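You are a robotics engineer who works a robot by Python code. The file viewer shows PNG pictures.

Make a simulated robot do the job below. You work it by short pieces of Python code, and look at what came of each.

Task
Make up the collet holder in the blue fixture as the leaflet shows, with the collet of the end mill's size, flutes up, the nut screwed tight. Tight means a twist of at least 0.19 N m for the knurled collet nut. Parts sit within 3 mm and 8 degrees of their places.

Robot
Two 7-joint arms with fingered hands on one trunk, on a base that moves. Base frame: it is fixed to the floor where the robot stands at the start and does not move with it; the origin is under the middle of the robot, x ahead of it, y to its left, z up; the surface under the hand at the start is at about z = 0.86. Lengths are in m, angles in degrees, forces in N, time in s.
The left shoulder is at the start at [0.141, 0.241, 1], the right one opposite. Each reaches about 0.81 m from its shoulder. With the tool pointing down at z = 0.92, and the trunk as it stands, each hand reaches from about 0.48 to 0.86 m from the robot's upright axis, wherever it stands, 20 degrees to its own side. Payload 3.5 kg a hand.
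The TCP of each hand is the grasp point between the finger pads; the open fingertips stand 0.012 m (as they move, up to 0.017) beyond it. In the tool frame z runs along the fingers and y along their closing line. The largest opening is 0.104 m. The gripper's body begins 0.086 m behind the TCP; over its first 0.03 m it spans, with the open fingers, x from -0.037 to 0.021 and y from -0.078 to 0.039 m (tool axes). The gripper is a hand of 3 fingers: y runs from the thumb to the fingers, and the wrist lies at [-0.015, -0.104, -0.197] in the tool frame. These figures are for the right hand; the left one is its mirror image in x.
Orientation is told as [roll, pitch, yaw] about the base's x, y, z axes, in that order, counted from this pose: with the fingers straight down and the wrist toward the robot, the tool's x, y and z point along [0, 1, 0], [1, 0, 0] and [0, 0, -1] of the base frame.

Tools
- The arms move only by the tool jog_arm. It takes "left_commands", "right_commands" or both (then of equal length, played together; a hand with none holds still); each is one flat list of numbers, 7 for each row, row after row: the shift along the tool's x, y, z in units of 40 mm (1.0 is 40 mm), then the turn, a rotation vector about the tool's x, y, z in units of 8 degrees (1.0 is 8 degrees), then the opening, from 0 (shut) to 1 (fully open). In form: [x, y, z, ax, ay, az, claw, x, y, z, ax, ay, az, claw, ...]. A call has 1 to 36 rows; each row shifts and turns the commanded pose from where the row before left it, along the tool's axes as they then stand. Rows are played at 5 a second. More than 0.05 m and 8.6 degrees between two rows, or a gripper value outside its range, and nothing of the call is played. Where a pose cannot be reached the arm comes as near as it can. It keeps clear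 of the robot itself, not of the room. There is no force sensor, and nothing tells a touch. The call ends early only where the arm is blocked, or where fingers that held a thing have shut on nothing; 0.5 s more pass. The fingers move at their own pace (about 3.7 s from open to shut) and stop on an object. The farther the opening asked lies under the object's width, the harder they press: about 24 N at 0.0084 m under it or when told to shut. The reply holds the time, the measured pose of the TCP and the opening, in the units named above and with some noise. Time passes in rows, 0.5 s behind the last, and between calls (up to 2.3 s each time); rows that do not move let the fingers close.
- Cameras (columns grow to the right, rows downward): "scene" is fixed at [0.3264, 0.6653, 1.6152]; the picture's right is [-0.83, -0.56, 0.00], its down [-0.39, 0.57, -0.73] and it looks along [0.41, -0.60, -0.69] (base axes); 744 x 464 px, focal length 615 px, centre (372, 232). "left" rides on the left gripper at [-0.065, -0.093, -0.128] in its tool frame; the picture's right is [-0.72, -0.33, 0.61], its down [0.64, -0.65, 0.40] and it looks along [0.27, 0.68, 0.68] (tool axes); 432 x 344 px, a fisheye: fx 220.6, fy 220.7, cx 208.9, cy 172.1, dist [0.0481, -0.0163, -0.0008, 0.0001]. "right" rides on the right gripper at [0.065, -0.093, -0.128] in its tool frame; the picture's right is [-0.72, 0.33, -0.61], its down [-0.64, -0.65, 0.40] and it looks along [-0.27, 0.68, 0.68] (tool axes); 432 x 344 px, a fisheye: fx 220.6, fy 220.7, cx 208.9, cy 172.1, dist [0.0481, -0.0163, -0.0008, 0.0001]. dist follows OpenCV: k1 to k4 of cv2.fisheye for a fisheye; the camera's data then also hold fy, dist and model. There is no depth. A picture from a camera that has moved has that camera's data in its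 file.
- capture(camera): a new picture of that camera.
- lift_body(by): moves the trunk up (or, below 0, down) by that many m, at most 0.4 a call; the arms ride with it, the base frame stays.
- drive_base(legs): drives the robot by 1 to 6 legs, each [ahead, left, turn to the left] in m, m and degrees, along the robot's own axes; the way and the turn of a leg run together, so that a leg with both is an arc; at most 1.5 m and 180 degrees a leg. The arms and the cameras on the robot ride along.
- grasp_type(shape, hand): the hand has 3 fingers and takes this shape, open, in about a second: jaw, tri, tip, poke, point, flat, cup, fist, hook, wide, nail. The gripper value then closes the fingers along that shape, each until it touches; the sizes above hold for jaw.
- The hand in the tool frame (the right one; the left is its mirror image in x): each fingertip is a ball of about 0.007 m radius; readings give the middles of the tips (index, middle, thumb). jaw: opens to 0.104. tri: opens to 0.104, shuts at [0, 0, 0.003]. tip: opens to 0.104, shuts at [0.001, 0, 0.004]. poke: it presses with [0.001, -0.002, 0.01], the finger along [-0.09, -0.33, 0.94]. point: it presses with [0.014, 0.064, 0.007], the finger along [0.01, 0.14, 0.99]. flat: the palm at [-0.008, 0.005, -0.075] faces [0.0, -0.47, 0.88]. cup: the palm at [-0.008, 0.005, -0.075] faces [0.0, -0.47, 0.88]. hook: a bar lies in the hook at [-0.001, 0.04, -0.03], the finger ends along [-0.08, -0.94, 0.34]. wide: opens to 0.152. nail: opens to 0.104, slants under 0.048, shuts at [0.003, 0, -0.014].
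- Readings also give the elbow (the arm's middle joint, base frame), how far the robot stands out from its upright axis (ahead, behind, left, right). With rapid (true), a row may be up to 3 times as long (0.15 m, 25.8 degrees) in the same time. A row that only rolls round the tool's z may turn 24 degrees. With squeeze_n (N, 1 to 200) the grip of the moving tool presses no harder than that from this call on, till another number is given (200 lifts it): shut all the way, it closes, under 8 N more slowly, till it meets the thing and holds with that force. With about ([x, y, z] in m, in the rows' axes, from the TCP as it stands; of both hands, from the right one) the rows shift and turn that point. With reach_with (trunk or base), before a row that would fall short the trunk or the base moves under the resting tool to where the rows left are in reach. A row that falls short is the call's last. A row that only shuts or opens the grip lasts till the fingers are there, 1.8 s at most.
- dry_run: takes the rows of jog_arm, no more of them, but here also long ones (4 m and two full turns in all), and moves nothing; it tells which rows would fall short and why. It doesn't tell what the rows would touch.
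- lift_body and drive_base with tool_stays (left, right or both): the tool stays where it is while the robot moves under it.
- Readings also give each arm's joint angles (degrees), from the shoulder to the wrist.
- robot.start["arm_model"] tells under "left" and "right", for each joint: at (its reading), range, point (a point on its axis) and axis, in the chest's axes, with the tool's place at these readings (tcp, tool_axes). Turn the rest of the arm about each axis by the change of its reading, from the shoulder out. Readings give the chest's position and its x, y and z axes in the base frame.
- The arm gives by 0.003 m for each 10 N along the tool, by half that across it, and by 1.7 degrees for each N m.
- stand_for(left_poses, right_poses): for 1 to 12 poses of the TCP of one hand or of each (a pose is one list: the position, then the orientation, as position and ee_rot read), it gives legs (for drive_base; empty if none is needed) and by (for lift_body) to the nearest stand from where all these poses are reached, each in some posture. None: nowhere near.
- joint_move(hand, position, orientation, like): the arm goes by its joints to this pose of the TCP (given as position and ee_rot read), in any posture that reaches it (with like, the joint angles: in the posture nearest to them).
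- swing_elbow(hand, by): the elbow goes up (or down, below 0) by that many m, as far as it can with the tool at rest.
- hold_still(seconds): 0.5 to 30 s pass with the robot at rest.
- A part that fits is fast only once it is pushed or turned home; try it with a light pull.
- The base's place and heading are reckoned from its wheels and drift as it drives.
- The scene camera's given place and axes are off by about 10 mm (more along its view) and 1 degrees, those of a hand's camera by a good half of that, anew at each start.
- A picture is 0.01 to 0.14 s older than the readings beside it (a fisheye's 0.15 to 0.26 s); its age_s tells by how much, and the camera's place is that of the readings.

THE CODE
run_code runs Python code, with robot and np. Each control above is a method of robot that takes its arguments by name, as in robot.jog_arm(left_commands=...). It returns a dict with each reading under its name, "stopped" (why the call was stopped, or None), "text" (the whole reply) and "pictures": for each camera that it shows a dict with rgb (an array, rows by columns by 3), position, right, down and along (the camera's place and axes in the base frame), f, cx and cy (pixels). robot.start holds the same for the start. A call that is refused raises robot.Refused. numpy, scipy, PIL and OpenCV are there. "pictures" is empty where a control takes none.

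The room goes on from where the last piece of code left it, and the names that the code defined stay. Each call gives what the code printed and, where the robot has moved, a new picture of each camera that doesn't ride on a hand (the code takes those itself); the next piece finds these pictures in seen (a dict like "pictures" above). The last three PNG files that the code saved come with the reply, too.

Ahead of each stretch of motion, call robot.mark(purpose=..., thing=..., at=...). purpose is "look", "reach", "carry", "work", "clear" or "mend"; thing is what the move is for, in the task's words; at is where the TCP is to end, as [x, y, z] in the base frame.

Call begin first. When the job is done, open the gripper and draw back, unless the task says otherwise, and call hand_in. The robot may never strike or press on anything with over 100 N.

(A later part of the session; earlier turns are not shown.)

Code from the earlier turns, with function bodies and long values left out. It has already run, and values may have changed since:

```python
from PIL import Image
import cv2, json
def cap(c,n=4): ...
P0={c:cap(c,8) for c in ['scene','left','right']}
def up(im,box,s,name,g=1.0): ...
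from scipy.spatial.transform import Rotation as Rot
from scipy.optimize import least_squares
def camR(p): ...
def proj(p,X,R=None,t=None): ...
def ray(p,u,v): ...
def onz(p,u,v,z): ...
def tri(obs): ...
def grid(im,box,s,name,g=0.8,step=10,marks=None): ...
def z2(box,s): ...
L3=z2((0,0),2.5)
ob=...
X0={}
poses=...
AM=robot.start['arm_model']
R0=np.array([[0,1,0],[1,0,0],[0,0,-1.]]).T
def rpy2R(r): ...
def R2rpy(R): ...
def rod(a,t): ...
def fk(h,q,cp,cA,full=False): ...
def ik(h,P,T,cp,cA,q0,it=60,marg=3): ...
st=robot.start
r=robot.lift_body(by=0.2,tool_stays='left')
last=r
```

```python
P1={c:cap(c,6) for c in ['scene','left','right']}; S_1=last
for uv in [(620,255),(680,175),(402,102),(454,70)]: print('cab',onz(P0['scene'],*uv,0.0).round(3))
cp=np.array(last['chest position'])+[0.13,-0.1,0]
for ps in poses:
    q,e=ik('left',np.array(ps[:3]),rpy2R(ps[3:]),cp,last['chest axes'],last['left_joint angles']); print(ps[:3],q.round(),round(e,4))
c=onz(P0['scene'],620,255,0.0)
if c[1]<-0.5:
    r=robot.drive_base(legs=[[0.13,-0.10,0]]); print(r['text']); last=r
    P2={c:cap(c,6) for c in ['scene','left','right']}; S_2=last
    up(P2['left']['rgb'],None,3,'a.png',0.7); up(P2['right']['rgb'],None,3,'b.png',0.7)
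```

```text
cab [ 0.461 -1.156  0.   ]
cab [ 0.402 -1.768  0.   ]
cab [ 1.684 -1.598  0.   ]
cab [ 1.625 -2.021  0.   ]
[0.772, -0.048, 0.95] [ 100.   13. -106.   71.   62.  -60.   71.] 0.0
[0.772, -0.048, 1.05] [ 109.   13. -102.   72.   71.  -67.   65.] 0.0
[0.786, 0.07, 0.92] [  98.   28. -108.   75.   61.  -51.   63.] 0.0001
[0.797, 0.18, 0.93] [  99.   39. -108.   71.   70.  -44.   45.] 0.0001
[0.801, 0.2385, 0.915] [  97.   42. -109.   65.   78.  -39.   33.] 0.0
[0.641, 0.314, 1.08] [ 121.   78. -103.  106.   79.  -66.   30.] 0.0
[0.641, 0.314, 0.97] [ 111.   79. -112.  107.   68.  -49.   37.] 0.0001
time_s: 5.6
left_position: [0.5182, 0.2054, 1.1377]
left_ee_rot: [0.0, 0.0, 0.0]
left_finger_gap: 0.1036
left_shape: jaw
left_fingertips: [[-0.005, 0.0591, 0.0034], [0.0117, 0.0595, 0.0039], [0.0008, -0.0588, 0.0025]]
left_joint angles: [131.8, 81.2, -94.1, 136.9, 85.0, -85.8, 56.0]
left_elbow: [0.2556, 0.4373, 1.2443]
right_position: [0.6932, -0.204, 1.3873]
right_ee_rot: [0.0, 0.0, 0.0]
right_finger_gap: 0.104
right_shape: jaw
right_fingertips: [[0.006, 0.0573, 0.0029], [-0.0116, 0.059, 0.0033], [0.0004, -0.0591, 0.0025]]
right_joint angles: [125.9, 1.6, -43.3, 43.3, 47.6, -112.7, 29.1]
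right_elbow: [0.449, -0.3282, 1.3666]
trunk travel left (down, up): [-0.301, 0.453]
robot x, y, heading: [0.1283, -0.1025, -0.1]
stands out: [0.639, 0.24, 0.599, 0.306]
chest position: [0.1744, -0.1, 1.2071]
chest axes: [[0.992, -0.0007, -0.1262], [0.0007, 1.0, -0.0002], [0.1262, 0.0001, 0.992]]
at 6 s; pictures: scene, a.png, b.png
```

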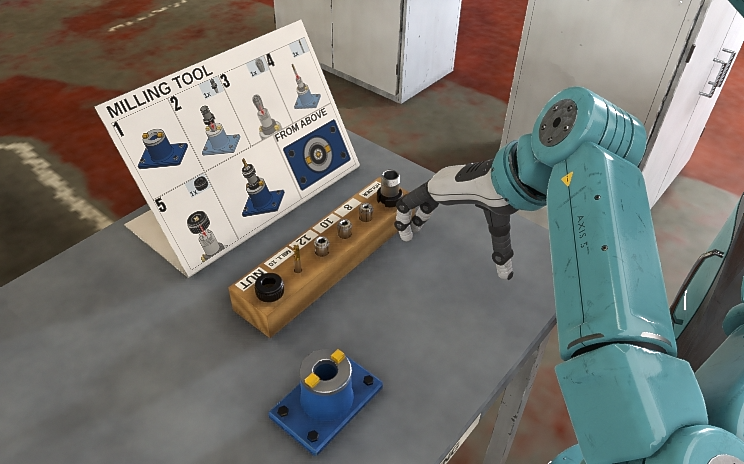

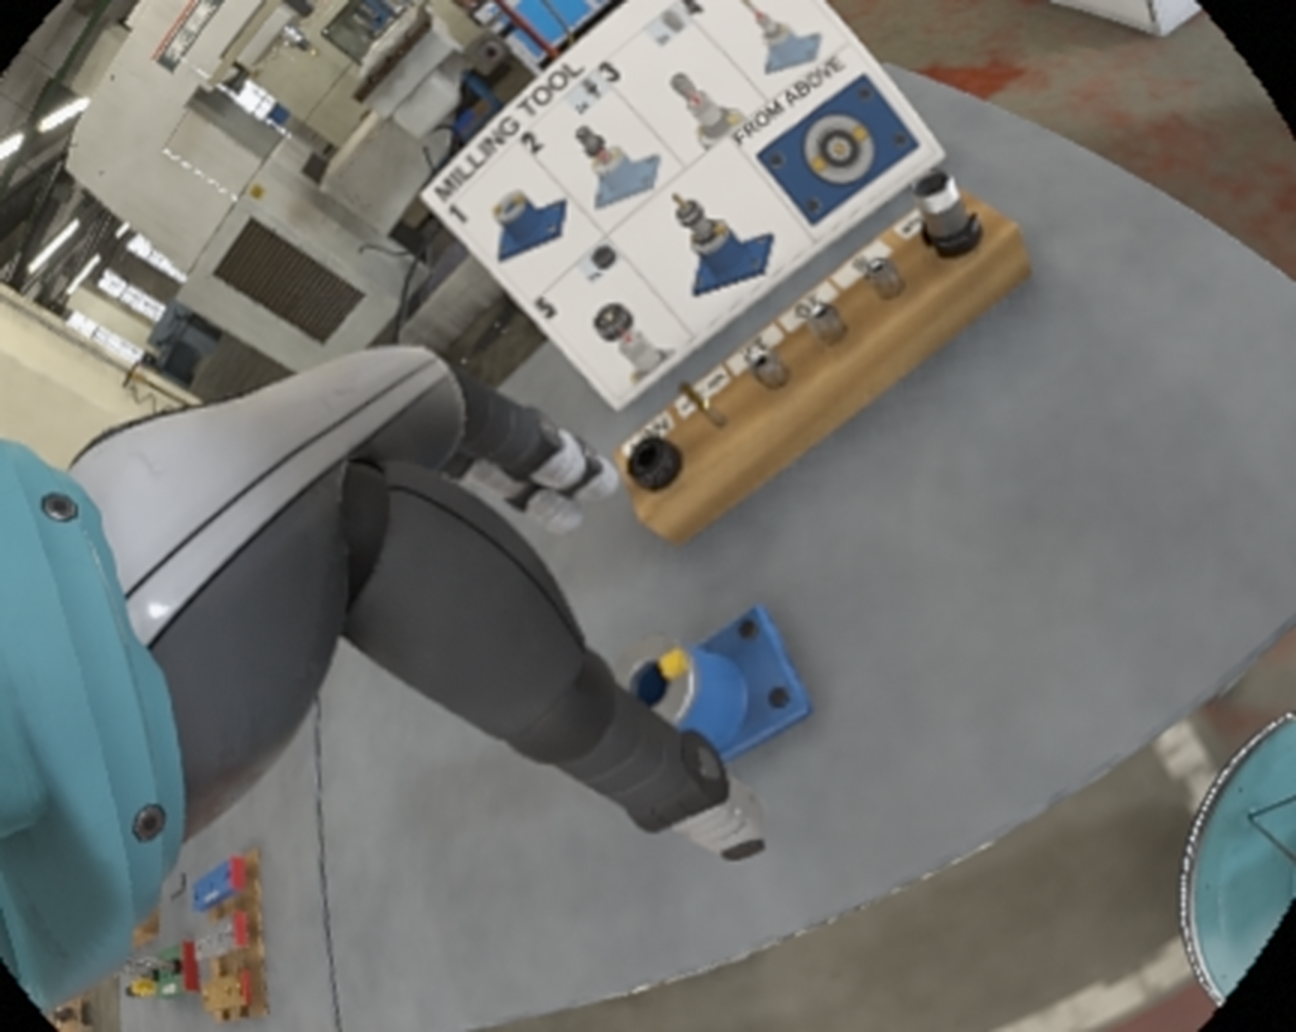

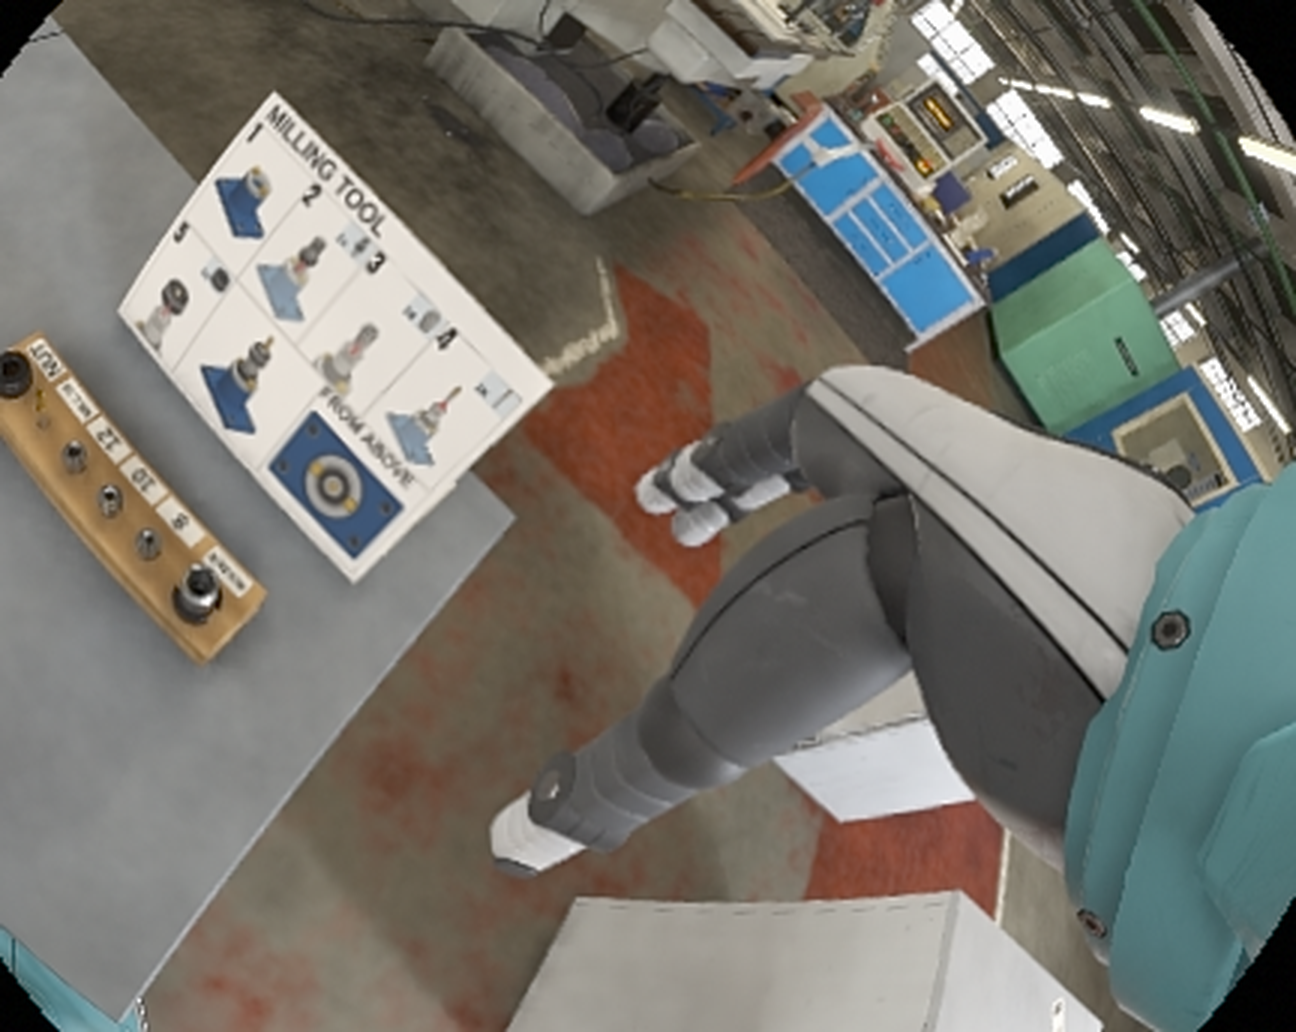

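```python
ps=[];Rs=[]
for i in range(12):
    p=robot.capture(camera='left')['pictures']['left']; ps.append(p['position']);Rs.append(camR(p))
print(np.array(ps)); print(np.std(ps,0),np.std(Rs,0))
print(robot.capture(camera='left')['text'])
r=robot.dry_run(left_commands=[0,0,0,0,0,0,1]); print(r['text'])
for Pk,S in ((P0,st),(P1,S_1),(P2,S_2)):
    T=rpy2R(S['left_ee_rot']); print(T.T@(Pk['left']['position']-S['left_position']), (camR(Pk['left'])@T).round(4))
```

```text
[[0.4255 0.1387 1.2648]
 [0.4255 0.1387 1.2648]
 [0.4255 0.1387 1.2648]
 [0.4255 0.1387 1.2648]
 [0.4255 0.1387 1.2648]
 [0.4255 0.1387 1.2648]
 [0.4255 0.1387 1.2648]
 [0.4255 0.1387 1.2648]
 [0.4255 0.1387 1.2648]
 [0.4255 0.1387 1.2648]
 [0.4255 0.1387 1.2648]
 [0.4255 0.1387 1.2648]]
[0.00000000e+00 2.77555756e-17 2.22044605e-16] [[5.55111512e-17 0.00000000e+00 0.00000000e+00]
 [1.11022302e-16 1.11022302e-16 0.00000000e+00]
 [1.11022302e-16 0.00000000e+00 0.00000000e+00]]
taken
every row is in reach
left fingertips at the last pose, as now bent (base frame): [[0.576, 0.199, 1.135], [0.577, 0.216, 1.134], [0.459, 0.205, 1.136]]
[-0.0654 -0.0922 -0.129 ] [[-0.7194 -0.3249  0.6139]
 [ 0.6405 -0.6524  0.4052]
 [ 0.2689  0.6847  0.6774]]
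[-0.0662 -0.0931 -0.1294] [[-0.7193 -0.3256  0.6137]
 [ 0.6404 -0.6532  0.404 ]
 [ 0.2693  0.6836  0.6783]]
[-0.0667 -0.0927 -0.1271] [[-0.7184 -0.3269  0.614 ]
 [ 0.6416 -0.6523  0.4034]
 [ 0.2687  0.6838  0.6784]]
at 6 s; pictures: scene
```

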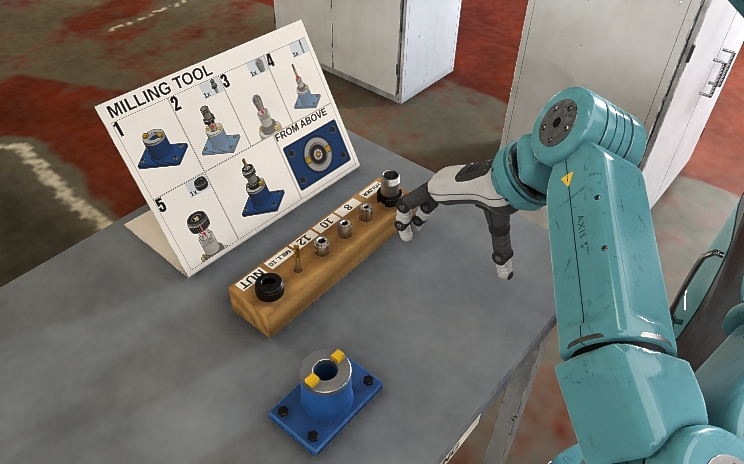

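```python
offs=[];Ms=[]
for Pk,S in ((P0,st),(P1,S_1),(P2,S_2)):
    p,T=fk('left',S['left_joint angles'],S['chest position'],S['chest axes'])
    offs.append(T.T@(Pk['left']['position']-p)); Ms.append(camR(Pk['left'])@T); print(p.round(4),offs[-1].round(4),Ms[-1].round(4).ravel())
def orth(M):
    U,_,Vt=np.linalg.svd(M); return U@Vt
CM=orth(np.mean(Ms,0)); CO=np.array([-0.065,-0.093,-0.128])
def tcp_of(p):
    T=camR(p).T@CM; return p['position']-T@CO,orth(T)
def now():
    p=robot.capture(camera='left')['pictures']['left']; return tcp_of(p)
cmd={'p':now()[0],'R':now()[1],'g':1.0}
def rows_for(path,c=None):
    c=dict(cmd if c is None else c); out=[]
    for p,R,g in path:
        d=c['R'].T@(p-c['p'])/0.04; w=np.degrees(Rot.from_matrix(c['R'].T@R).as_rotvec())/8
        out+=[*map(float,d),*map(float,w),float(np.clip(g,0,1))]; c={'p':np.array(p),'R':R,'g':g}
    return out,c
def seg(a,p,R=None,g=None,step=0.03,astep=7,n=None,ease=True):
    p0,Ra,g0=a; p=np.array(p,float); R=Ra if R is None else R; g=g0 if g is None else g
    w=Rot.from_matrix(Ra.T@R).as_rotvec()
    k=1.5 if ease else 1
    if n is None: n=max(1,int(np.ceil(k*max(np.linalg.norm(p-p0)/step,np.degrees(np.linalg.norm(w))/astep))))
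    out=[]
    for i in range(1,n+1):
        t=i/n; s=t*t*(3-2*t) if ease else t
        out.append((p0+(p-p0)*s,Ra@Rot.from_rotvec(w*s).as_matrix(),g0+(g-g0)*t))
    return out
def here(): return (cmd['p'],cmd['R'],cmd['g'])
LOG=[]
def play(path,quiet=False,**kw):
    global last,cmd
    rows,c=rows_for(path)
    r=robot.jog_arm(left_commands=rows,**kw); last=r; cmd=c
    p,T=now(); LOG.append((dict(cmd),p,T,{k:v for k,v in r.items() if k!='pictures'}))
    if r['stopped']: print('STOPPED',r['stopped']); print(r['text'])
    if not quiet:
        print('t',r['time_s'],'cmd',cmd['p'].round(4),R2rpy(cmd['R']).round(2),'cam',p.round(4),R2rpy(T).round(2),'read',r['left_position'],r['left_ee_rot'])
        print(' gap',r['left_finger_gap'],r['left_fingertips'],'q',r['left_joint angles'],'chest',r['chest position'])
    return r
SH={}
def shot(name,cams=('left','scene'),n=6):
    SH[name]={c:cap(c,n) for c in cams}; SH[name]['r']={k:v for k,v in last.items() if k!='pictures'}; return SH[name]
SH['s2']=dict(P2); SH['s2']['r']=S_2
robot.mark(purpose='reach',thing='collet holder',at=[0.772,-0.048,0.95])
r=play(seg(here(),[0.70,0.025,1.06],rpy2R([0,0,0]),0.75,step=0.04))
print(r['pictures'].keys())
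s=shot('s3',('left','scene','right')); up(s['left']['rgb'],None,3,'a.png',0.7)
```

```text
[0.3894 0.305  1.1382] [-0.0654 -0.0929 -0.1281] [-0.7185 -0.3253  0.6148  0.6415 -0.6516  0.405   0.2689  0.6853  0.6769]
[0.3904 0.3054 1.137 ] [-0.0667 -0.0928 -0.1282] [-0.7181 -0.3273  0.6141  0.6419 -0.6524  0.4029  0.2688  0.6835  0.6786]
[0.5182 0.205  1.1375] [-0.0665 -0.0928 -0.1271] [-0.717  -0.3272  0.6154  0.6428 -0.652   0.4022  0.2697  0.684   0.6779]
t 8.0 cmd [0.7   0.025 1.06 ] [-0.  0.  0.] cam [0.7014 0.0249 1.0599] [-0.07  0.02 -0.01] read [0.6992, 0.025, 1.0597] [0.0, 0.1, 0.0]
 gap 0.0797 [[-0.0062, 0.0456, 0.0053], [0.0115, 0.045, 0.0034], [-0.0003, -0.0438, 0.0036]] q [113.4, 33.2, -100.8, 100.3, 67.8, -72.1, 72.3] chest [0.1754, -0.1015, 1.2046]
dict_keys([])
at 8 s; pictures: scene, a.png
```

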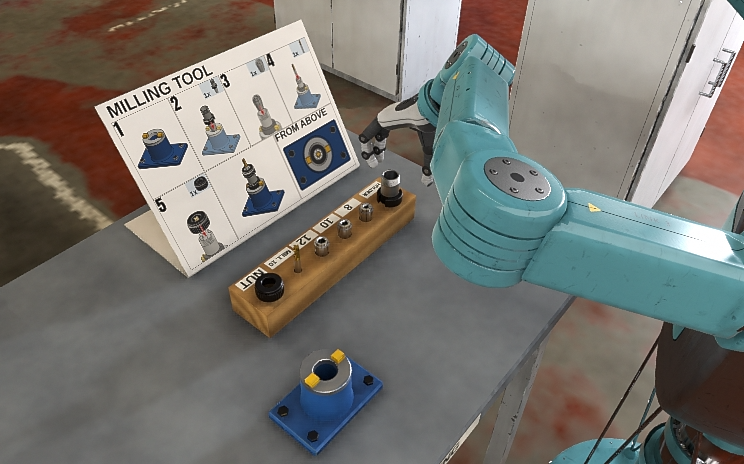

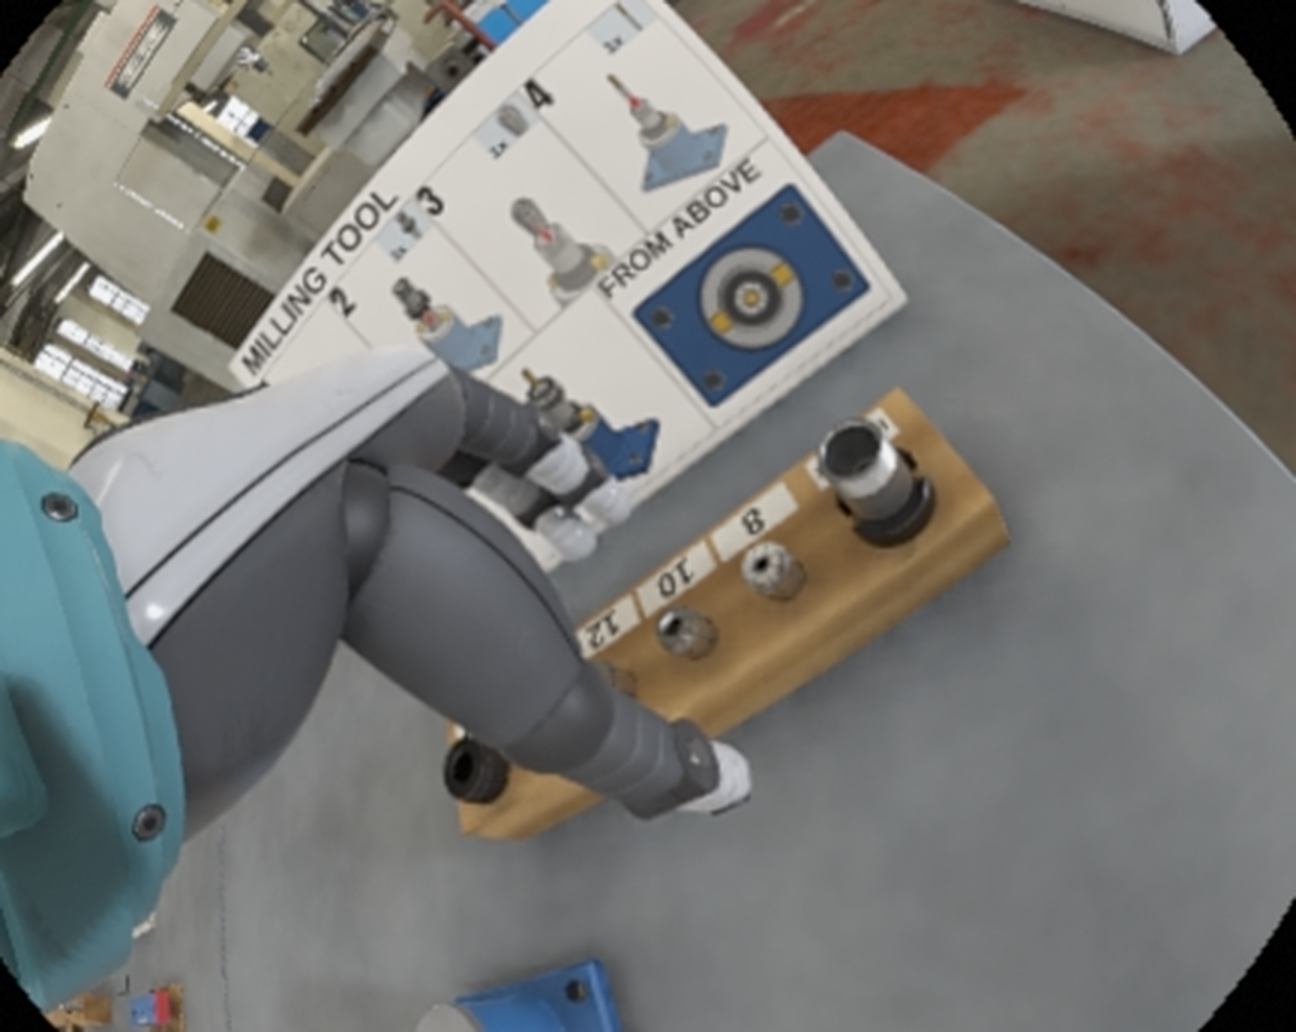

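```python
r=play(seg(here(),[0.771,-0.047,1.0],rpy2R([0,0,0]),0.56,step=0.03))
s=shot('s4',('left','scene','right')); up(s['left']['rgb'],None,3,'a.png',0.7); up(s['right']['rgb'],None,3,'b.png',0.7)
```

```text
t 9.7 cmd [ 0.771 -0.047  1.   ] [-0.  0.  0.] cam [ 0.7736 -0.0468  1.0008] [-0.08  0.09  0.01] read [0.7707, -0.0463, 0.9998] [0.0, 0.1, -0.1]
 gap 0.0574 [[-0.0072, 0.0358, 0.0039], [0.0111, 0.0361, 0.0042], [0.0001, -0.0365, 0.0031]] q [103.9, 13.9, -102.4, 72.2, 65.5, -64.0, 67.4] chest [0.1754, -0.1003, 1.2069]
at 10 s; pictures: scene, a.png, b.png
```

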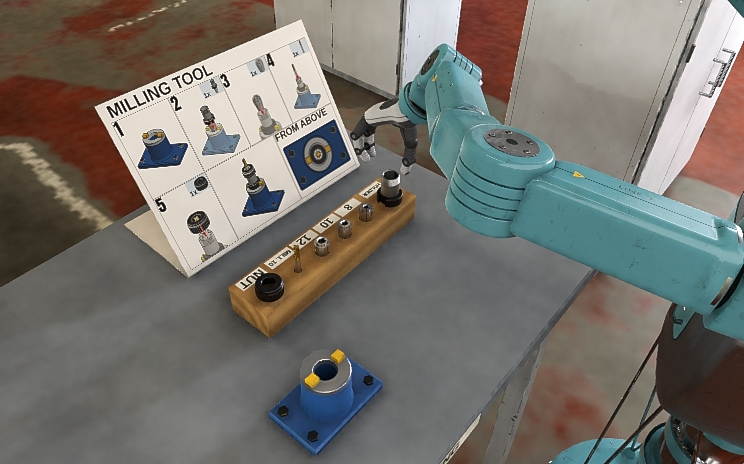

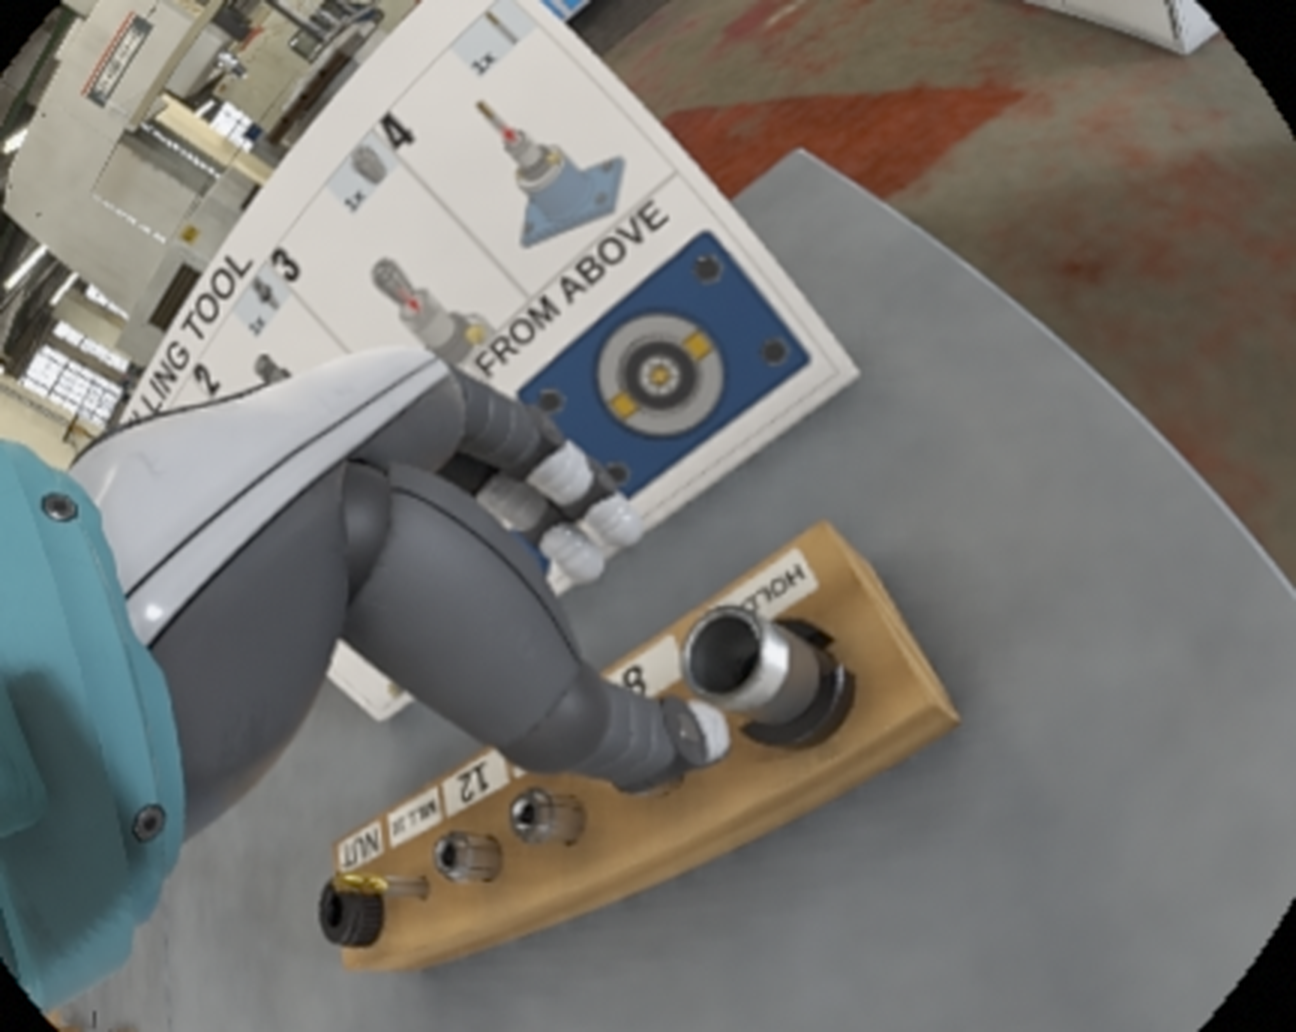

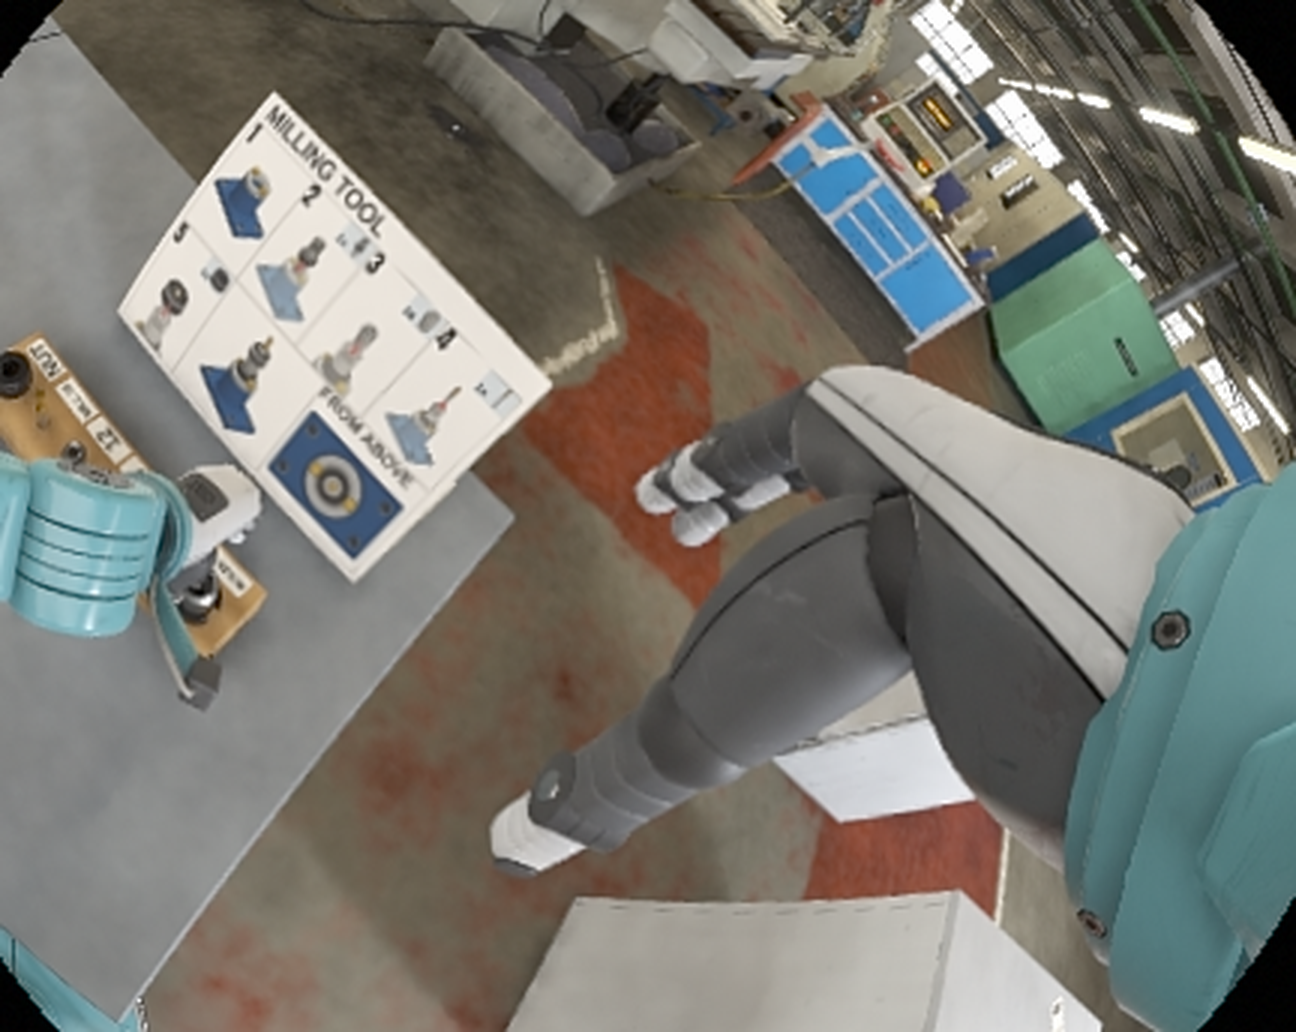

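```python
from scipy.ndimage import map_coordinates, gaussian_filter
def rays(p,uv):
    uv=np.atleast_2d(uv).astype(float)
    if p.get('model')=='fisheye':
        x=(uv[:,0]-p['cx'])/p['f']; y=(uv[:,1]-p['cy'])/p['fy']; td=np.maximum(np.hypot(x,y),1e-9); k=p['dist']; th=td.copy()
        for i in range(12): th=td/(1+k[0]*th**2+k[1]*th**4+k[2]*th**6+k[3]*th**8)
        d=np.c_[x/td*np.sin(th),y/td*np.sin(th),np.cos(th)]
    else:
        d=np.c_[(uv[:,0]-p['cx'])/p['f'],(uv[:,1]-p['cy'])/p['f'],np.ones(len(uv))]; d/=np.linalg.norm(d,axis=1)[:,None]
    return d@camR(p)
def onpl(p,uv,pl):
    d=rays(p,uv); n=pl[:3]; return p['position']+d*((pl[3]-p['position']@n)/(d@n))[:,None]
def setpose(p,R,t):
    q=dict(p); q['right'],q['down'],q['along']=R; q['position']=np.array(t); return q
def pert(p,x): return setpose(p,camR(p)@Rot.from_rotvec(x[3:6]).as_matrix().T,p['position']+x[:3])
V={'sc':P0['scene'],'L0':P0['left'],'R0':P0['right'],'L2':P2['left'],'R2':P2['right'],'L3':SH['s3']['left'],'L4':SH['s4']['left']}
VN=dict(V)
Z3=z2((0,0),3)
man={k:{{'scene':'sc','left':'L0','right':'R0'}[c]:uv for c,uv in o.items()} for k,o in ob.items()}
for k,v,uv in [('lf_c','L2',(839,148)),('lf_c','L3',(751,298)),('lf_c','L4',(659,375)),('lf_c','R2',(333,486)),('lf_b3','L2',(898,140)),('lf_b3','L3',(842,281)),('lf_b3','L4',(773,351)),('lf_b1','L2',(776,160)),('lf_b1','L3',(661,317)),('lf_b1','L4',(549,401)),('lf_br','L2',(945,158)),('lf_br','L3',(907,298)),('lf_br','L4',(860,373)),('lf_br','R2',(353,582)),('lf_bl','L2',(618,409)),('lf_bl','L4',(380,721)),('lf_bl','R2',(119,313)),('lf_tl','L2',(421,196)),('lf_tl','R2',(274,92)),('lf_tr','R2',(552,384)),('holder','L2',(932,183)),('holder','L3',(853,449)),('holder','L4',(724,653)),('holder','R2',(201,579)),('c10','L3',(675,626)),('c10','L4',(523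,814)),('c8','L3',(764,563)),('c12','L4',(447,857)),('b_fr','L2',(748,629)),('b_nr','L2',(778,697)),('b_fr','L3',(576,990)),('rk_tfr','L3',(899,388)),('rk_tfr','L4',(824,520)),('rk_bnr','L3',(1009,540)),('rk_bnr','L4',(961,718)),('rk_bnr','L2',(1031,270)),('rk_bnl','L2',(679,545))]:
    man[k][v]=Z3(*uv)
vn=list(V); mk=list(man)
def f(x):
    res=[]
    C={v:pert(VN[v],x[6*i:6*i+6]) for i,v in enumerate(vn)}
    X=x[6*len(vn):].reshape(-1,3)
    for j,k in enumerate(mk):
        for v,uv in man[k].items(): res+=list((proj(C[v],X[j])[0]-uv)/0.5)
    for i,v in enumerate(vn):
        s=2 if v=='sc' else 1
        res+=list(x[6*i:6*i+3]/0.004/s)+list(x[6*i+3:6*i+6]/0.008/s)
    for a,b in [('L0','L2'),('L2','L3'),('L3','L4')]:
        d=x[6*vn.index(a):][:6]-x[6*vn.index(b):][:6]; res+=list(d[:3]/0.0015)+list(d[3:]/0.002)
    return np.array(res)
x0=np.r_[np.zeros(6*len(vn)),np.array([X0[k] for k in mk]).ravel()]
sol=least_squares(f,x0,loss='soft_l1',x_scale=0.003)
for i,v in enumerate(vn):
    V[v]=pert(VN[v],sol.x[6*i:6*i+6]); print(v,(sol.x[6*i:6*i+3]*1000).round(1),np.degrees(sol.x[6*i+3:6*i+6]).round(2))
XM=dict(zip(mk,sol.x[6*len(vn):].reshape(-1,3)))
for k in mk: print(k,XM[k].round(4),max(np.abs(proj(V[v],XM[k])[0]-uv).max() for v,uv in man[k].items()).round(2))
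```

```text
sc [ 1.1  0.5 -9.6] [-1.2   0.26  0.66]
L0 [-1.4 -0.4 -0.7] [ 0.23 -0.   -0.16]
R0 [ 2.5 -0.6  1.1] [-0.35 -0.02 -0.12]
L2 [-0.3  0.5  0.9] [ 0.21 -0.07 -0.13]
R2 [ 0.4 -1.4  0.5] [-0.28 -0.18  0.1 ]
L3 [-0.6  0.7  0.5] [ 0.2   0.05 -0.13]
L4 [-0.7  1.1 -0.7] [ 0.18  0.07 -0.12]
rk_tfl [0.8591 0.2655 0.9076] 0.33
rk_tnl [0.7743 0.2714 0.9068] 0.03
rk_bnl [0.7752 0.2728 0.8556] 0.54
rk_tnr [ 0.744  -0.0888  0.9089] 0.16
rk_bnr [ 0.7457 -0.0903  0.8553] 1.25
rk_tfr [ 0.828  -0.097   0.9079] 0.28
nut [0.802  0.2349 0.9301] 0.26
milltop [0.7976 0.1755 0.9584] 0.41
millbase [0.7979 0.1761 0.9066] 0.78
c12 [0.7927 0.1215 0.9327] 0.33
c10 [0.788  0.0664 0.934 ] 0.87
c8 [0.7832 0.0116 0.9333] 0.61
holder [ 0.7766 -0.0531  0.9631] 0.56
keyR [0.6344 0.2863 0.9406] 0.05
keyL [0.638  0.3356 0.941 ] 0.0
bore [0.6366 0.3111 0.9327] 0.27
b_fl [0.6688 0.3636 0.8749] 0.03
b_nl [0.6138 0.3686 0.8745] 0.24
b_nr [0.604  0.2578 0.8737] 0.34
b_fr [0.6627 0.2536 0.8693] 0.24
lf_bl [0.9686 0.2584 0.8569] 0.43
lf_br [ 0.9176 -0.1579  0.8571] 0.98
lf_tr [ 1.065  -0.175   1.1205] 0.2
lf_tl [1.1159 0.2416 1.1188] 0.37
lf_c [ 0.9585 -0.0782  0.9151] 0.28
lf_b1 [ 0.9783 -0.0252  0.939 ] 0.43
lf_b2 [ 0.9514 -0.0223  0.8905] 0.15
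lf_b3 [ 0.9384 -0.1306  0.8913] 0.43
at 10 s; pictures: none, as the robot has not moved
```

```python
def fitplane(X):
    c=X.mean(0); n=np.linalg.svd(X-c)[2][2]; n*=np.sign(n[2]); return np.r_[n,n@c]
PL={'lf':fitplane(np.array([XM[k] for k in mk if k.startswith('lf')])),'rk':np.array([0,0,1,0.9078]),'fl':np.array([0,0,1,0.0])}
def gray(p):
    if '_g' not in p: p['_g']=p['rgb'].mean(2)
    return p['_g']
def polymask(p,X,er=3):
    pts=np.vstack([np.linspace(X[i],X[(i+1)%len(X)],20) for i in range(len(X))])
    m=np.zeros(p['rgb'].shape[:2],np.uint8); cv2.fillPoly(m,[proj(p,pts).round().astype(np.int32)],255)
    return cv2.erode(m,np.ones((2*er+1,2*er+1),np.uint8))
FE=[] # (refview, uv, plane)
def addfeat(v,pl,mask,n,d):
    c=cv2.goodFeaturesToTrack(gray(V[v]).astype(np.float32),n,0.02,d,mask=mask,blockSize=7)
    for uv in c[:,0]: FE.append((v,uv.astype(float),pl))
lfq=np.array([XM[k] for k in ['lf_bl','lf_br','lf_tr','lf_tl']])
addfeat('sc','lf',polymask(V['sc'],lfq,8),60,11)
for uv in [(243,281),(271,263),(283,254),(304,239),(327,223),(348,207),(366,194),(374,188),(316,231),(338,215)]: FE.append(('sc',np.array(uv,float),'rk'))
m=np.zeros((344,432),np.uint8); cv2.fillPoly(m,[np.array([(215,8),(330,8),(400,40),(420,70),(420,160),(350,90),(275,38),(245,45)])],255)
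addfeat('L4','fl',m,25,12)
def match(pr,uv,pl,pt,h=7,S=4):
    # patch of the reference view, warped by the plane into view pt; returns the pixel there
    X=onpl(pr,uv,pl)[0]; c=proj(pt,X)[0]; H,W=pt['rgb'].shape[:2]
    if (X-pt['position'])@pt['along']<0.02 or not(6<c[0]<W-7 and 6<c[1]<H-7): return None
    o=np.arange(-h,h+0.01,0.5); gx,gy=np.meshgrid(o,o); g=np.c_[gx.ravel(),gy.ravel()]+uv
    w=proj(pt,onpl(pr,g,pl)); n=len(o)
    sc=np.sqrt(abs(np.cross(w[n-1]-w[0],w[-n]-w[0])))/(2*h)
    A=map_coordinates(gray(pr),[g[:,1],g[:,0]],order=1).reshape(n,n)
    sa=2*np.sqrt(max(0.25,(0.8/sc)**2-0.4)); sb=2*np.sqrt(max(0.25,0.65-(0.8/sc)**2)) if sc>1 else 0.5
    A=gaussian_filter(A,sa).ravel(); A=A-A.mean(); A/=np.linalg.norm(A)
    def ncc(d):
        B=map_coordinates(gray(pt),[w[:,1]+d[1],w[:,0]+d[0]],order=1,mode='nearest').reshape(n,n); B=gaussian_filter(B,sb).ravel(); B=B-B.mean(); return A@B/(np.linalg.norm(B)+1e-9)
    best=max(((ncc((a,b)),a,b) for a in range(-S,S+1) for b in range(-S,S+1)))
    d=np.array(best[1:],float)
    if best[0]<0.7 or np.abs(d).max()>=S: return None
    for s_ in (0.5,0.25,0.12,0.06):
        best=max(((ncc(d+[a*s_,b*s_]),a,b) for a in(-1,0,1) for b in(-1,0,1))); d=d+np.array(best[1:])*s_
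    return (c+d,best[0]) if best[0]>0.9 else None
OBS={}
def matchview(v,S=4):
    o={}
    for j,(rv,uv,pl) in enumerate(FE):
        if rv==v: o[j]=uv; continue
        m=match(V[rv],uv,PL[pl],V[v],h=10 if pl=='fl' else 7,S=S)
        if m: o[j]=m[0]
    OBS[v]=o; return o
import time,warnings; warnings.filterwarnings('ignore'); t=time.time()
for v in V:
    o=matchview(v); print(v,{k:sum(FE[j][2]==k for j in o) for k in PL},round(time.time()-t))
def tipsW(name):
    r=SH[name]['r']; p,T=np.array(r['left_position']),rpy2R(r['left_ee_rot']); return p+np.array(r['left_fingertips'])@T.T
ims=[]
for nm,v in (('s2','L2'),('s3','L3'),('s4','L4')):
    p,T=tcp_of(VN[v]); tp=p+np.array(SH[nm]['r']['left_fingertips'])@T.T
    ims.append(grid(VN[v]['rgb'],(165,140,265,295),5,None,0.9,marks=proj(VN[v],tp))); print(proj(VN[v],tp).round(1))
def hcat(ims,name):
    I=Image.new('RGB',(sum(i.width for i in ims),max(i.height for i in ims))); x=0
    for i in ims: I.paste(i,(x,0)); x+=i.width
    I.save(name)
hcat(ims,'a.png')
ims=[]
for nm in ('s2','s3','s4'):
    uv=proj(V['sc'],tipsW(nm)); c=uv.mean(0).astype(int); lo=uv.min(0).astype(int)-15; hi=uv.max(0).astype(int)+15
    ims.append(grid(SH[nm]['scene']['rgb'],(lo[0],lo[1]-15,hi[0],hi[1]),5,None,0.9,marks=uv))
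hcat(ims,'b.png')
```

```text
sc {'lf': 60, 'rk': 10, 'fl': 0} 0
L0 {'lf': 45, 'rk': 0, 'fl': 1} 1
R0 {'lf': 57, 'rk': 3, 'fl': 0} 1
L2 {'lf': 54, 'rk': 1, 'fl': 9} 2
R2 {'lf': 60, 'rk': 7, 'fl': 7} 2
L3 {'lf': 43, 'rk': 2, 'fl': 18} 3
L4 {'lf': 25, 'rk': 3, 'fl': 25} 3
[[196.3 164. ]
 [184.5 175.2]
 [242.9 285.3]]
[[202.8 173.4]
 [188.2 185.2]
 [236.2 265. ]]
[[206.1 179.3]
 [191.7 192. ]
 [231.3 256.1]]
at 10 s; pictures: a.png, b.png
```

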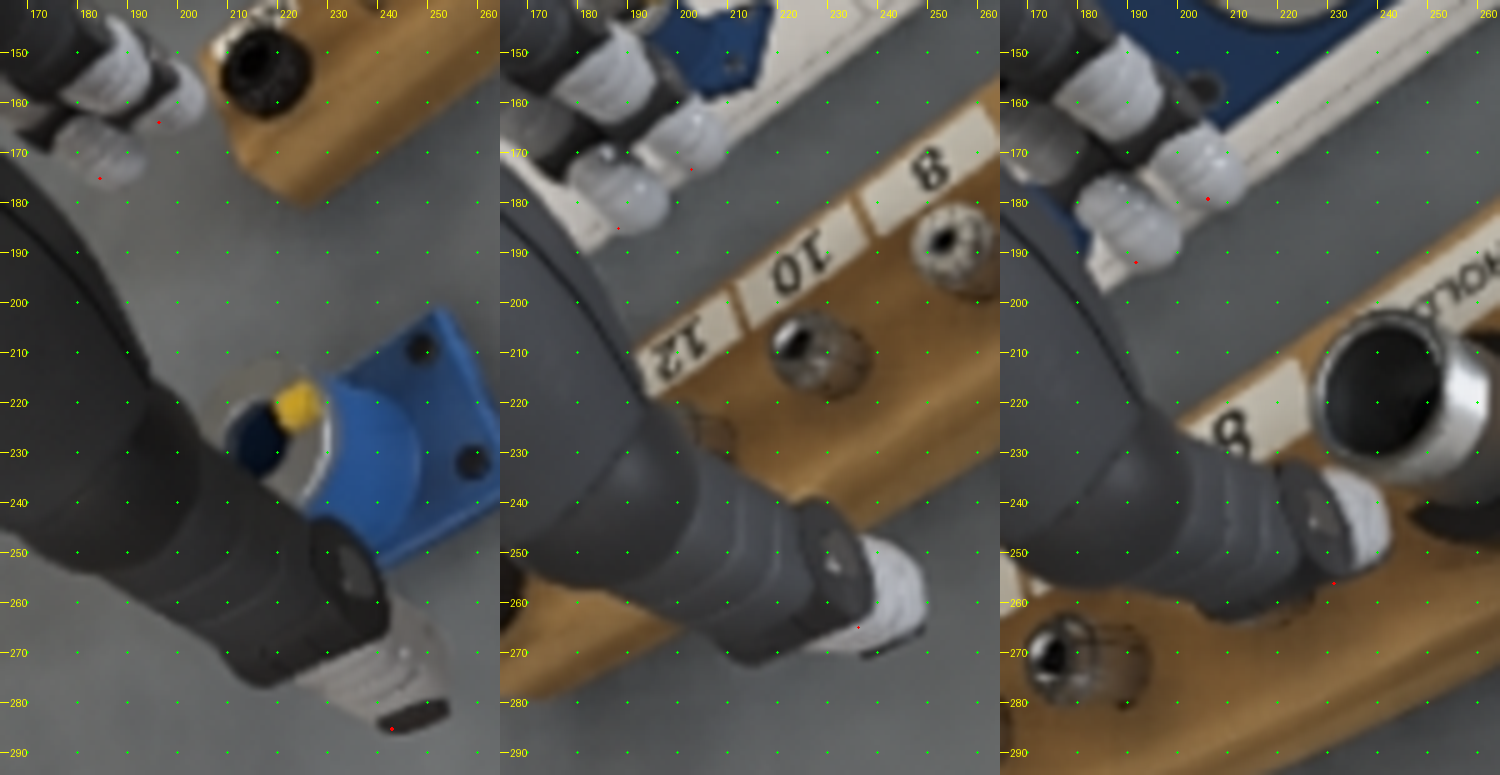

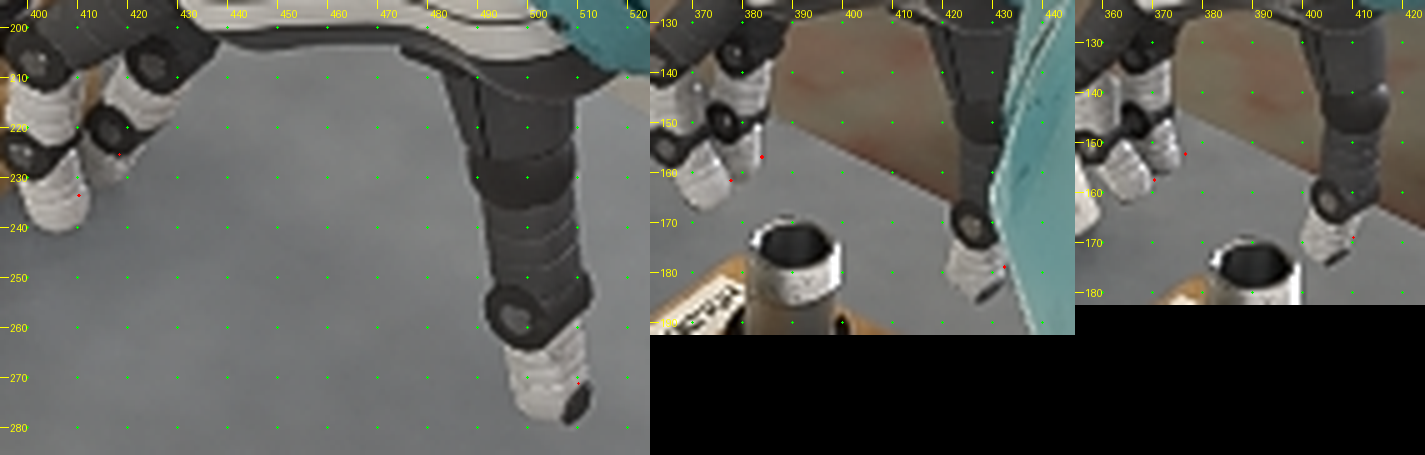

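```python
TIPOBS={'L2':('s2',[(199.3,158.9),(187.1,170.5),(243.5,275.5)],[(414.5,225.5),(405.9,234.5),(504.1,271.5)]),
'L3':('s3',[(204.1,167.9),(191.9,180.1),(240.5,260.5)],[(379.1,156.9),(372.5,162.3),(426.5,179.9)]),
'L4':('s4',[(207.1,174.7),(194.3,187.3),(233.5,245.5)],[(369.5,151.9),(363.3,157.3),(403.1,169.5)])}
def meas(r,pic):
    a,Ta=tcp_of(pic); b,Tb=np.array(r['left_position']),rpy2R(r['left_ee_rot']); c,Tc=fk('left',r['left_joint angles'],r['chest position'],r['chest axes'])
    return (a+b+c)/3,orth(Ta+Tb+Tc)
TM={'L0':meas(st,VN['L0']),'L2':meas(S_2,VN['L2']),'L3':meas(SH['s3']['r'],VN['L3']),'L4':meas(SH['s4']['r'],VN['L4'])}
for k in TM: print(k,TM[k][0].round(4),R2rpy(TM[k][1]).round(2))
def rv(w): return Rot.from_rotvec(w).as_matrix()
def handcam(pic,p,T,he): return setpose(pic,CM@rv(he[3:]).T@T.T,p+T@(CO+he[:3]))
PAR={'he':np.zeros(6),'sc':sol.x[:6].copy(),'R0':np.zeros(6),'R2':np.zeros(6),'lf':np.zeros(3),'z':np.array([0.9078,0.0])}
LF0=PL['lf'].copy(); LFC=XM['lf_c'].copy()
for k in TM: PAR[k]=np.zeros(6)
for k in mk: PAR['X'+k]=XM[k].copy()
def build(Pm):
    C={v:pert(VN[v],Pm[v]) for v in ('sc','R0','R2')}; TC={}
    for v in TM:
        TC[v]=(TM[v][0]+Pm[v][:3],rv(Pm[v][3:])@TM[v][1]); C[v]=handcam(VN[v],*TC[v],Pm['he'])
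    n=LF0[:3]+np.r_[Pm['lf'][:2],0]; n/=np.linalg.norm(n)
    pl={'lf':np.r_[n,n@LFC+Pm['lf'][2]],'rk':np.r_[0,0,1,Pm['z'][0]],'fl':np.r_[0,0,1,Pm['z'][1]]}
    return C,TC,pl
def featX(C,pl):
    X=np.zeros((len(FE),3))
    for key in set((f[0],f[2]) for f in FE):
        idx=[j for j,f in enumerate(FE) if (f[0],f[2])==key]; X[idx]=onpl(C[key[0]],np.array([FE[j][1] for j in idx]),pl[key[1]])
    return X
def BA(verbose=True):
    global PL,HE,TC,FX
    keys=list(PAR); sz=np.cumsum([0]+[len(PAR[k]) for k in keys])
    un=lambda x:{k:x[sz[i]:sz[i+1]] for i,k in enumerate(keys)}
    def f(x,rep=False):
        Pm=un(x); C,TC,pl=build(Pm); X=featX(C,pl); res=[]
        for v in C:
            idx=[j for j in OBS[v] if FE[j][0]!=v]
            if idx:
                e=proj(C[v],X[idx])-np.array([OBS[v][j] for j in idx]); res.append(e.ravel()/0.15)
                if rep: print(v,len(idx),'med px',np.median(np.abs(e)).round(2),(Pm[v][:3]*1000).round(1),np.degrees(Pm[v][3:]).round(2))
            ks=[k for k in man if v in man[k]]
            if ks: res.append((proj(C[v],np.array([Pm['X'+k] for k in ks]))-np.array([man[k][v] for k in ks])).ravel()/0.5)
        for v,(nm,h,s) in TIPOBS.items():
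            tp=TC[v][0]+np.array(SH[nm]['r']['left_fingertips'])@TC[v][1].T
            e1=proj(C[v],tp)-h; e2=proj(C['sc'],tp)-s; res+=[(e1/np.array([[1.3],[1.3],[3]])).ravel(),e2.ravel()/1.0]
            if rep and verbose>1: print(e1.round(1).tolist(),e2.round(1).tolist())
        for v in TM:
            res+=[Pm[v]/(np.array([3,3,0.7,1,1,4]) if v=='L0' else np.array([.6,.6,.6,1,1,1]))*1000]
        for v in('R0','R2','he'): res+=[Pm[v]/np.array([4,4,4,8,8,8])*1000]
        res+=[(Pm['R0']-Pm['R2'])/np.array([3,3,1.5,2,2,4])*1000,Pm['sc']/0.015,[Pm['z'][1]/0.005]]
        return np.concatenate(res)
    s=least_squares(f,np.concatenate([PAR[k] for k in keys]),loss='soft_l1',f_scale=1.5,x_scale=0.002,max_nfev=40)
    PAR.update(un(s.x)); C,TC,PL=build(PAR); V.update(C); HE=PAR['he']; FX=featX(C,PL)
    for k in man: XM[k]=PAR['X'+k]
    if verbose: f(s.x,True); print('he',(HE[:3]*1000).round(1),np.degrees(HE[3:]).round(2),'sc',(PAR['sc'][:3]*1000).round(1),np.degrees(PAR['sc'][3:]).round(2),PAR['z'])
BA(False)
for v in V: matchview(v,3)
BA(2)
for k in mk: print(k,XM[k].round(4))
```

```text
L0 [0.3893 0.3048 1.138 ] [-0.05 -0.01  0.04]
L2 [0.5183 0.2047 1.1373] [-0.05  0.01  0.01]
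L3 [0.7001 0.0247 1.0598] [-0.01  0.06 -0.02]
L4 [ 0.7721 -0.0463  1.0003] [-0.04  0.11 -0.02]
sc 2 med px 0.15 [-0.   5.1  5.1] [-1.02  0.84  0.37]
R0 60 med px 0.06 [-5.1  0.4  8.6] [-0.19  0.35 -0.22]
R2 73 med px 0.06 [-3.7  2.   8.3] [-0.28  0.38 -0.14]
L0 46 med px 0.05 [-0.5 -0.9  0.1] [ 0.01 -0.05 -0.04]
L2 64 med px 0.06 [ 0.4 -0.8 -0. ] [-0.01 -0.07 -0.01]
L3 63 med px 0.06 [-0.2  0.3  0.2] [ 0.01  0.08 -0.02]
L4 28 med px 0.04 [ 0.1  0.2 -0.6] [-0.    0.05  0.02]
[[-1.4, 0.9], [-0.4, 0.1], [-0.7, -3.5]] [[-0.4, 0.9], [0.3, 0.1], [-0.5, 0.3]]
[[0.1, 0.5], [-1.6, -0.2], [-4.2, -7.4]] [[0.3, 0.6], [0.8, -0.2], [0.7, -0.3]]
[[0.2, -0.8], [-0.6, -1.1], [-1.9, -0.6]] [[2.3, 0.5], [2.3, 0.3], [1.9, -0.4]]
he [ 0.4 -9.8 -5.6] [0.05 0.34 0.11] sc [-0.   5.1  5.1] [-1.02  0.84  0.37] [0.9127806  0.00091758]
rk_tfl [0.8511 0.2676 0.9123]
rk_tnl [0.766  0.2739 0.9122]
rk_bnl [0.7669 0.2749 0.8597]
rk_tnr [ 0.7337 -0.0875  0.9139]
rk_bnr [ 0.7352 -0.0892  0.8599]
rk_tfr [ 0.818  -0.0962  0.912 ]
nut [0.7941 0.2368 0.9349]
milltop [0.7895 0.1772 0.9634]
millbase [0.7892 0.1781 0.9117]
c12 [0.7833 0.1233 0.9379]
c10 [0.7782 0.068  0.9389]
c8 [0.7736 0.0129 0.938 ]
holder [ 0.7667 -0.0522  0.9677]
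keyR [0.6276 0.2875 0.944 ]
keyL [0.6316 0.3373 0.9444]
bore [0.6299 0.3126 0.936 ]
b_fl [0.662  0.3658 0.8779]
b_nl [0.6067 0.3708 0.8775]
b_nr [0.5957 0.2593 0.8771]
b_fr [0.652  0.2545 0.8762]
lf_bl [0.9596 0.2605 0.8615]
lf_br [ 0.9071 -0.1568  0.8612]
lf_tr [ 1.0559 -0.1741  1.1242]
lf_tl [1.1095 0.2425 1.1229]
lf_c [ 0.9487 -0.0772  0.9191]
lf_b1 [ 0.969  -0.0242  0.9431]
lf_b2 [ 0.9414 -0.0209  0.8946]
lf_b3 [ 0.9283 -0.1297  0.8952]
at 10 s; pictures: none, as the robot has not moved
```

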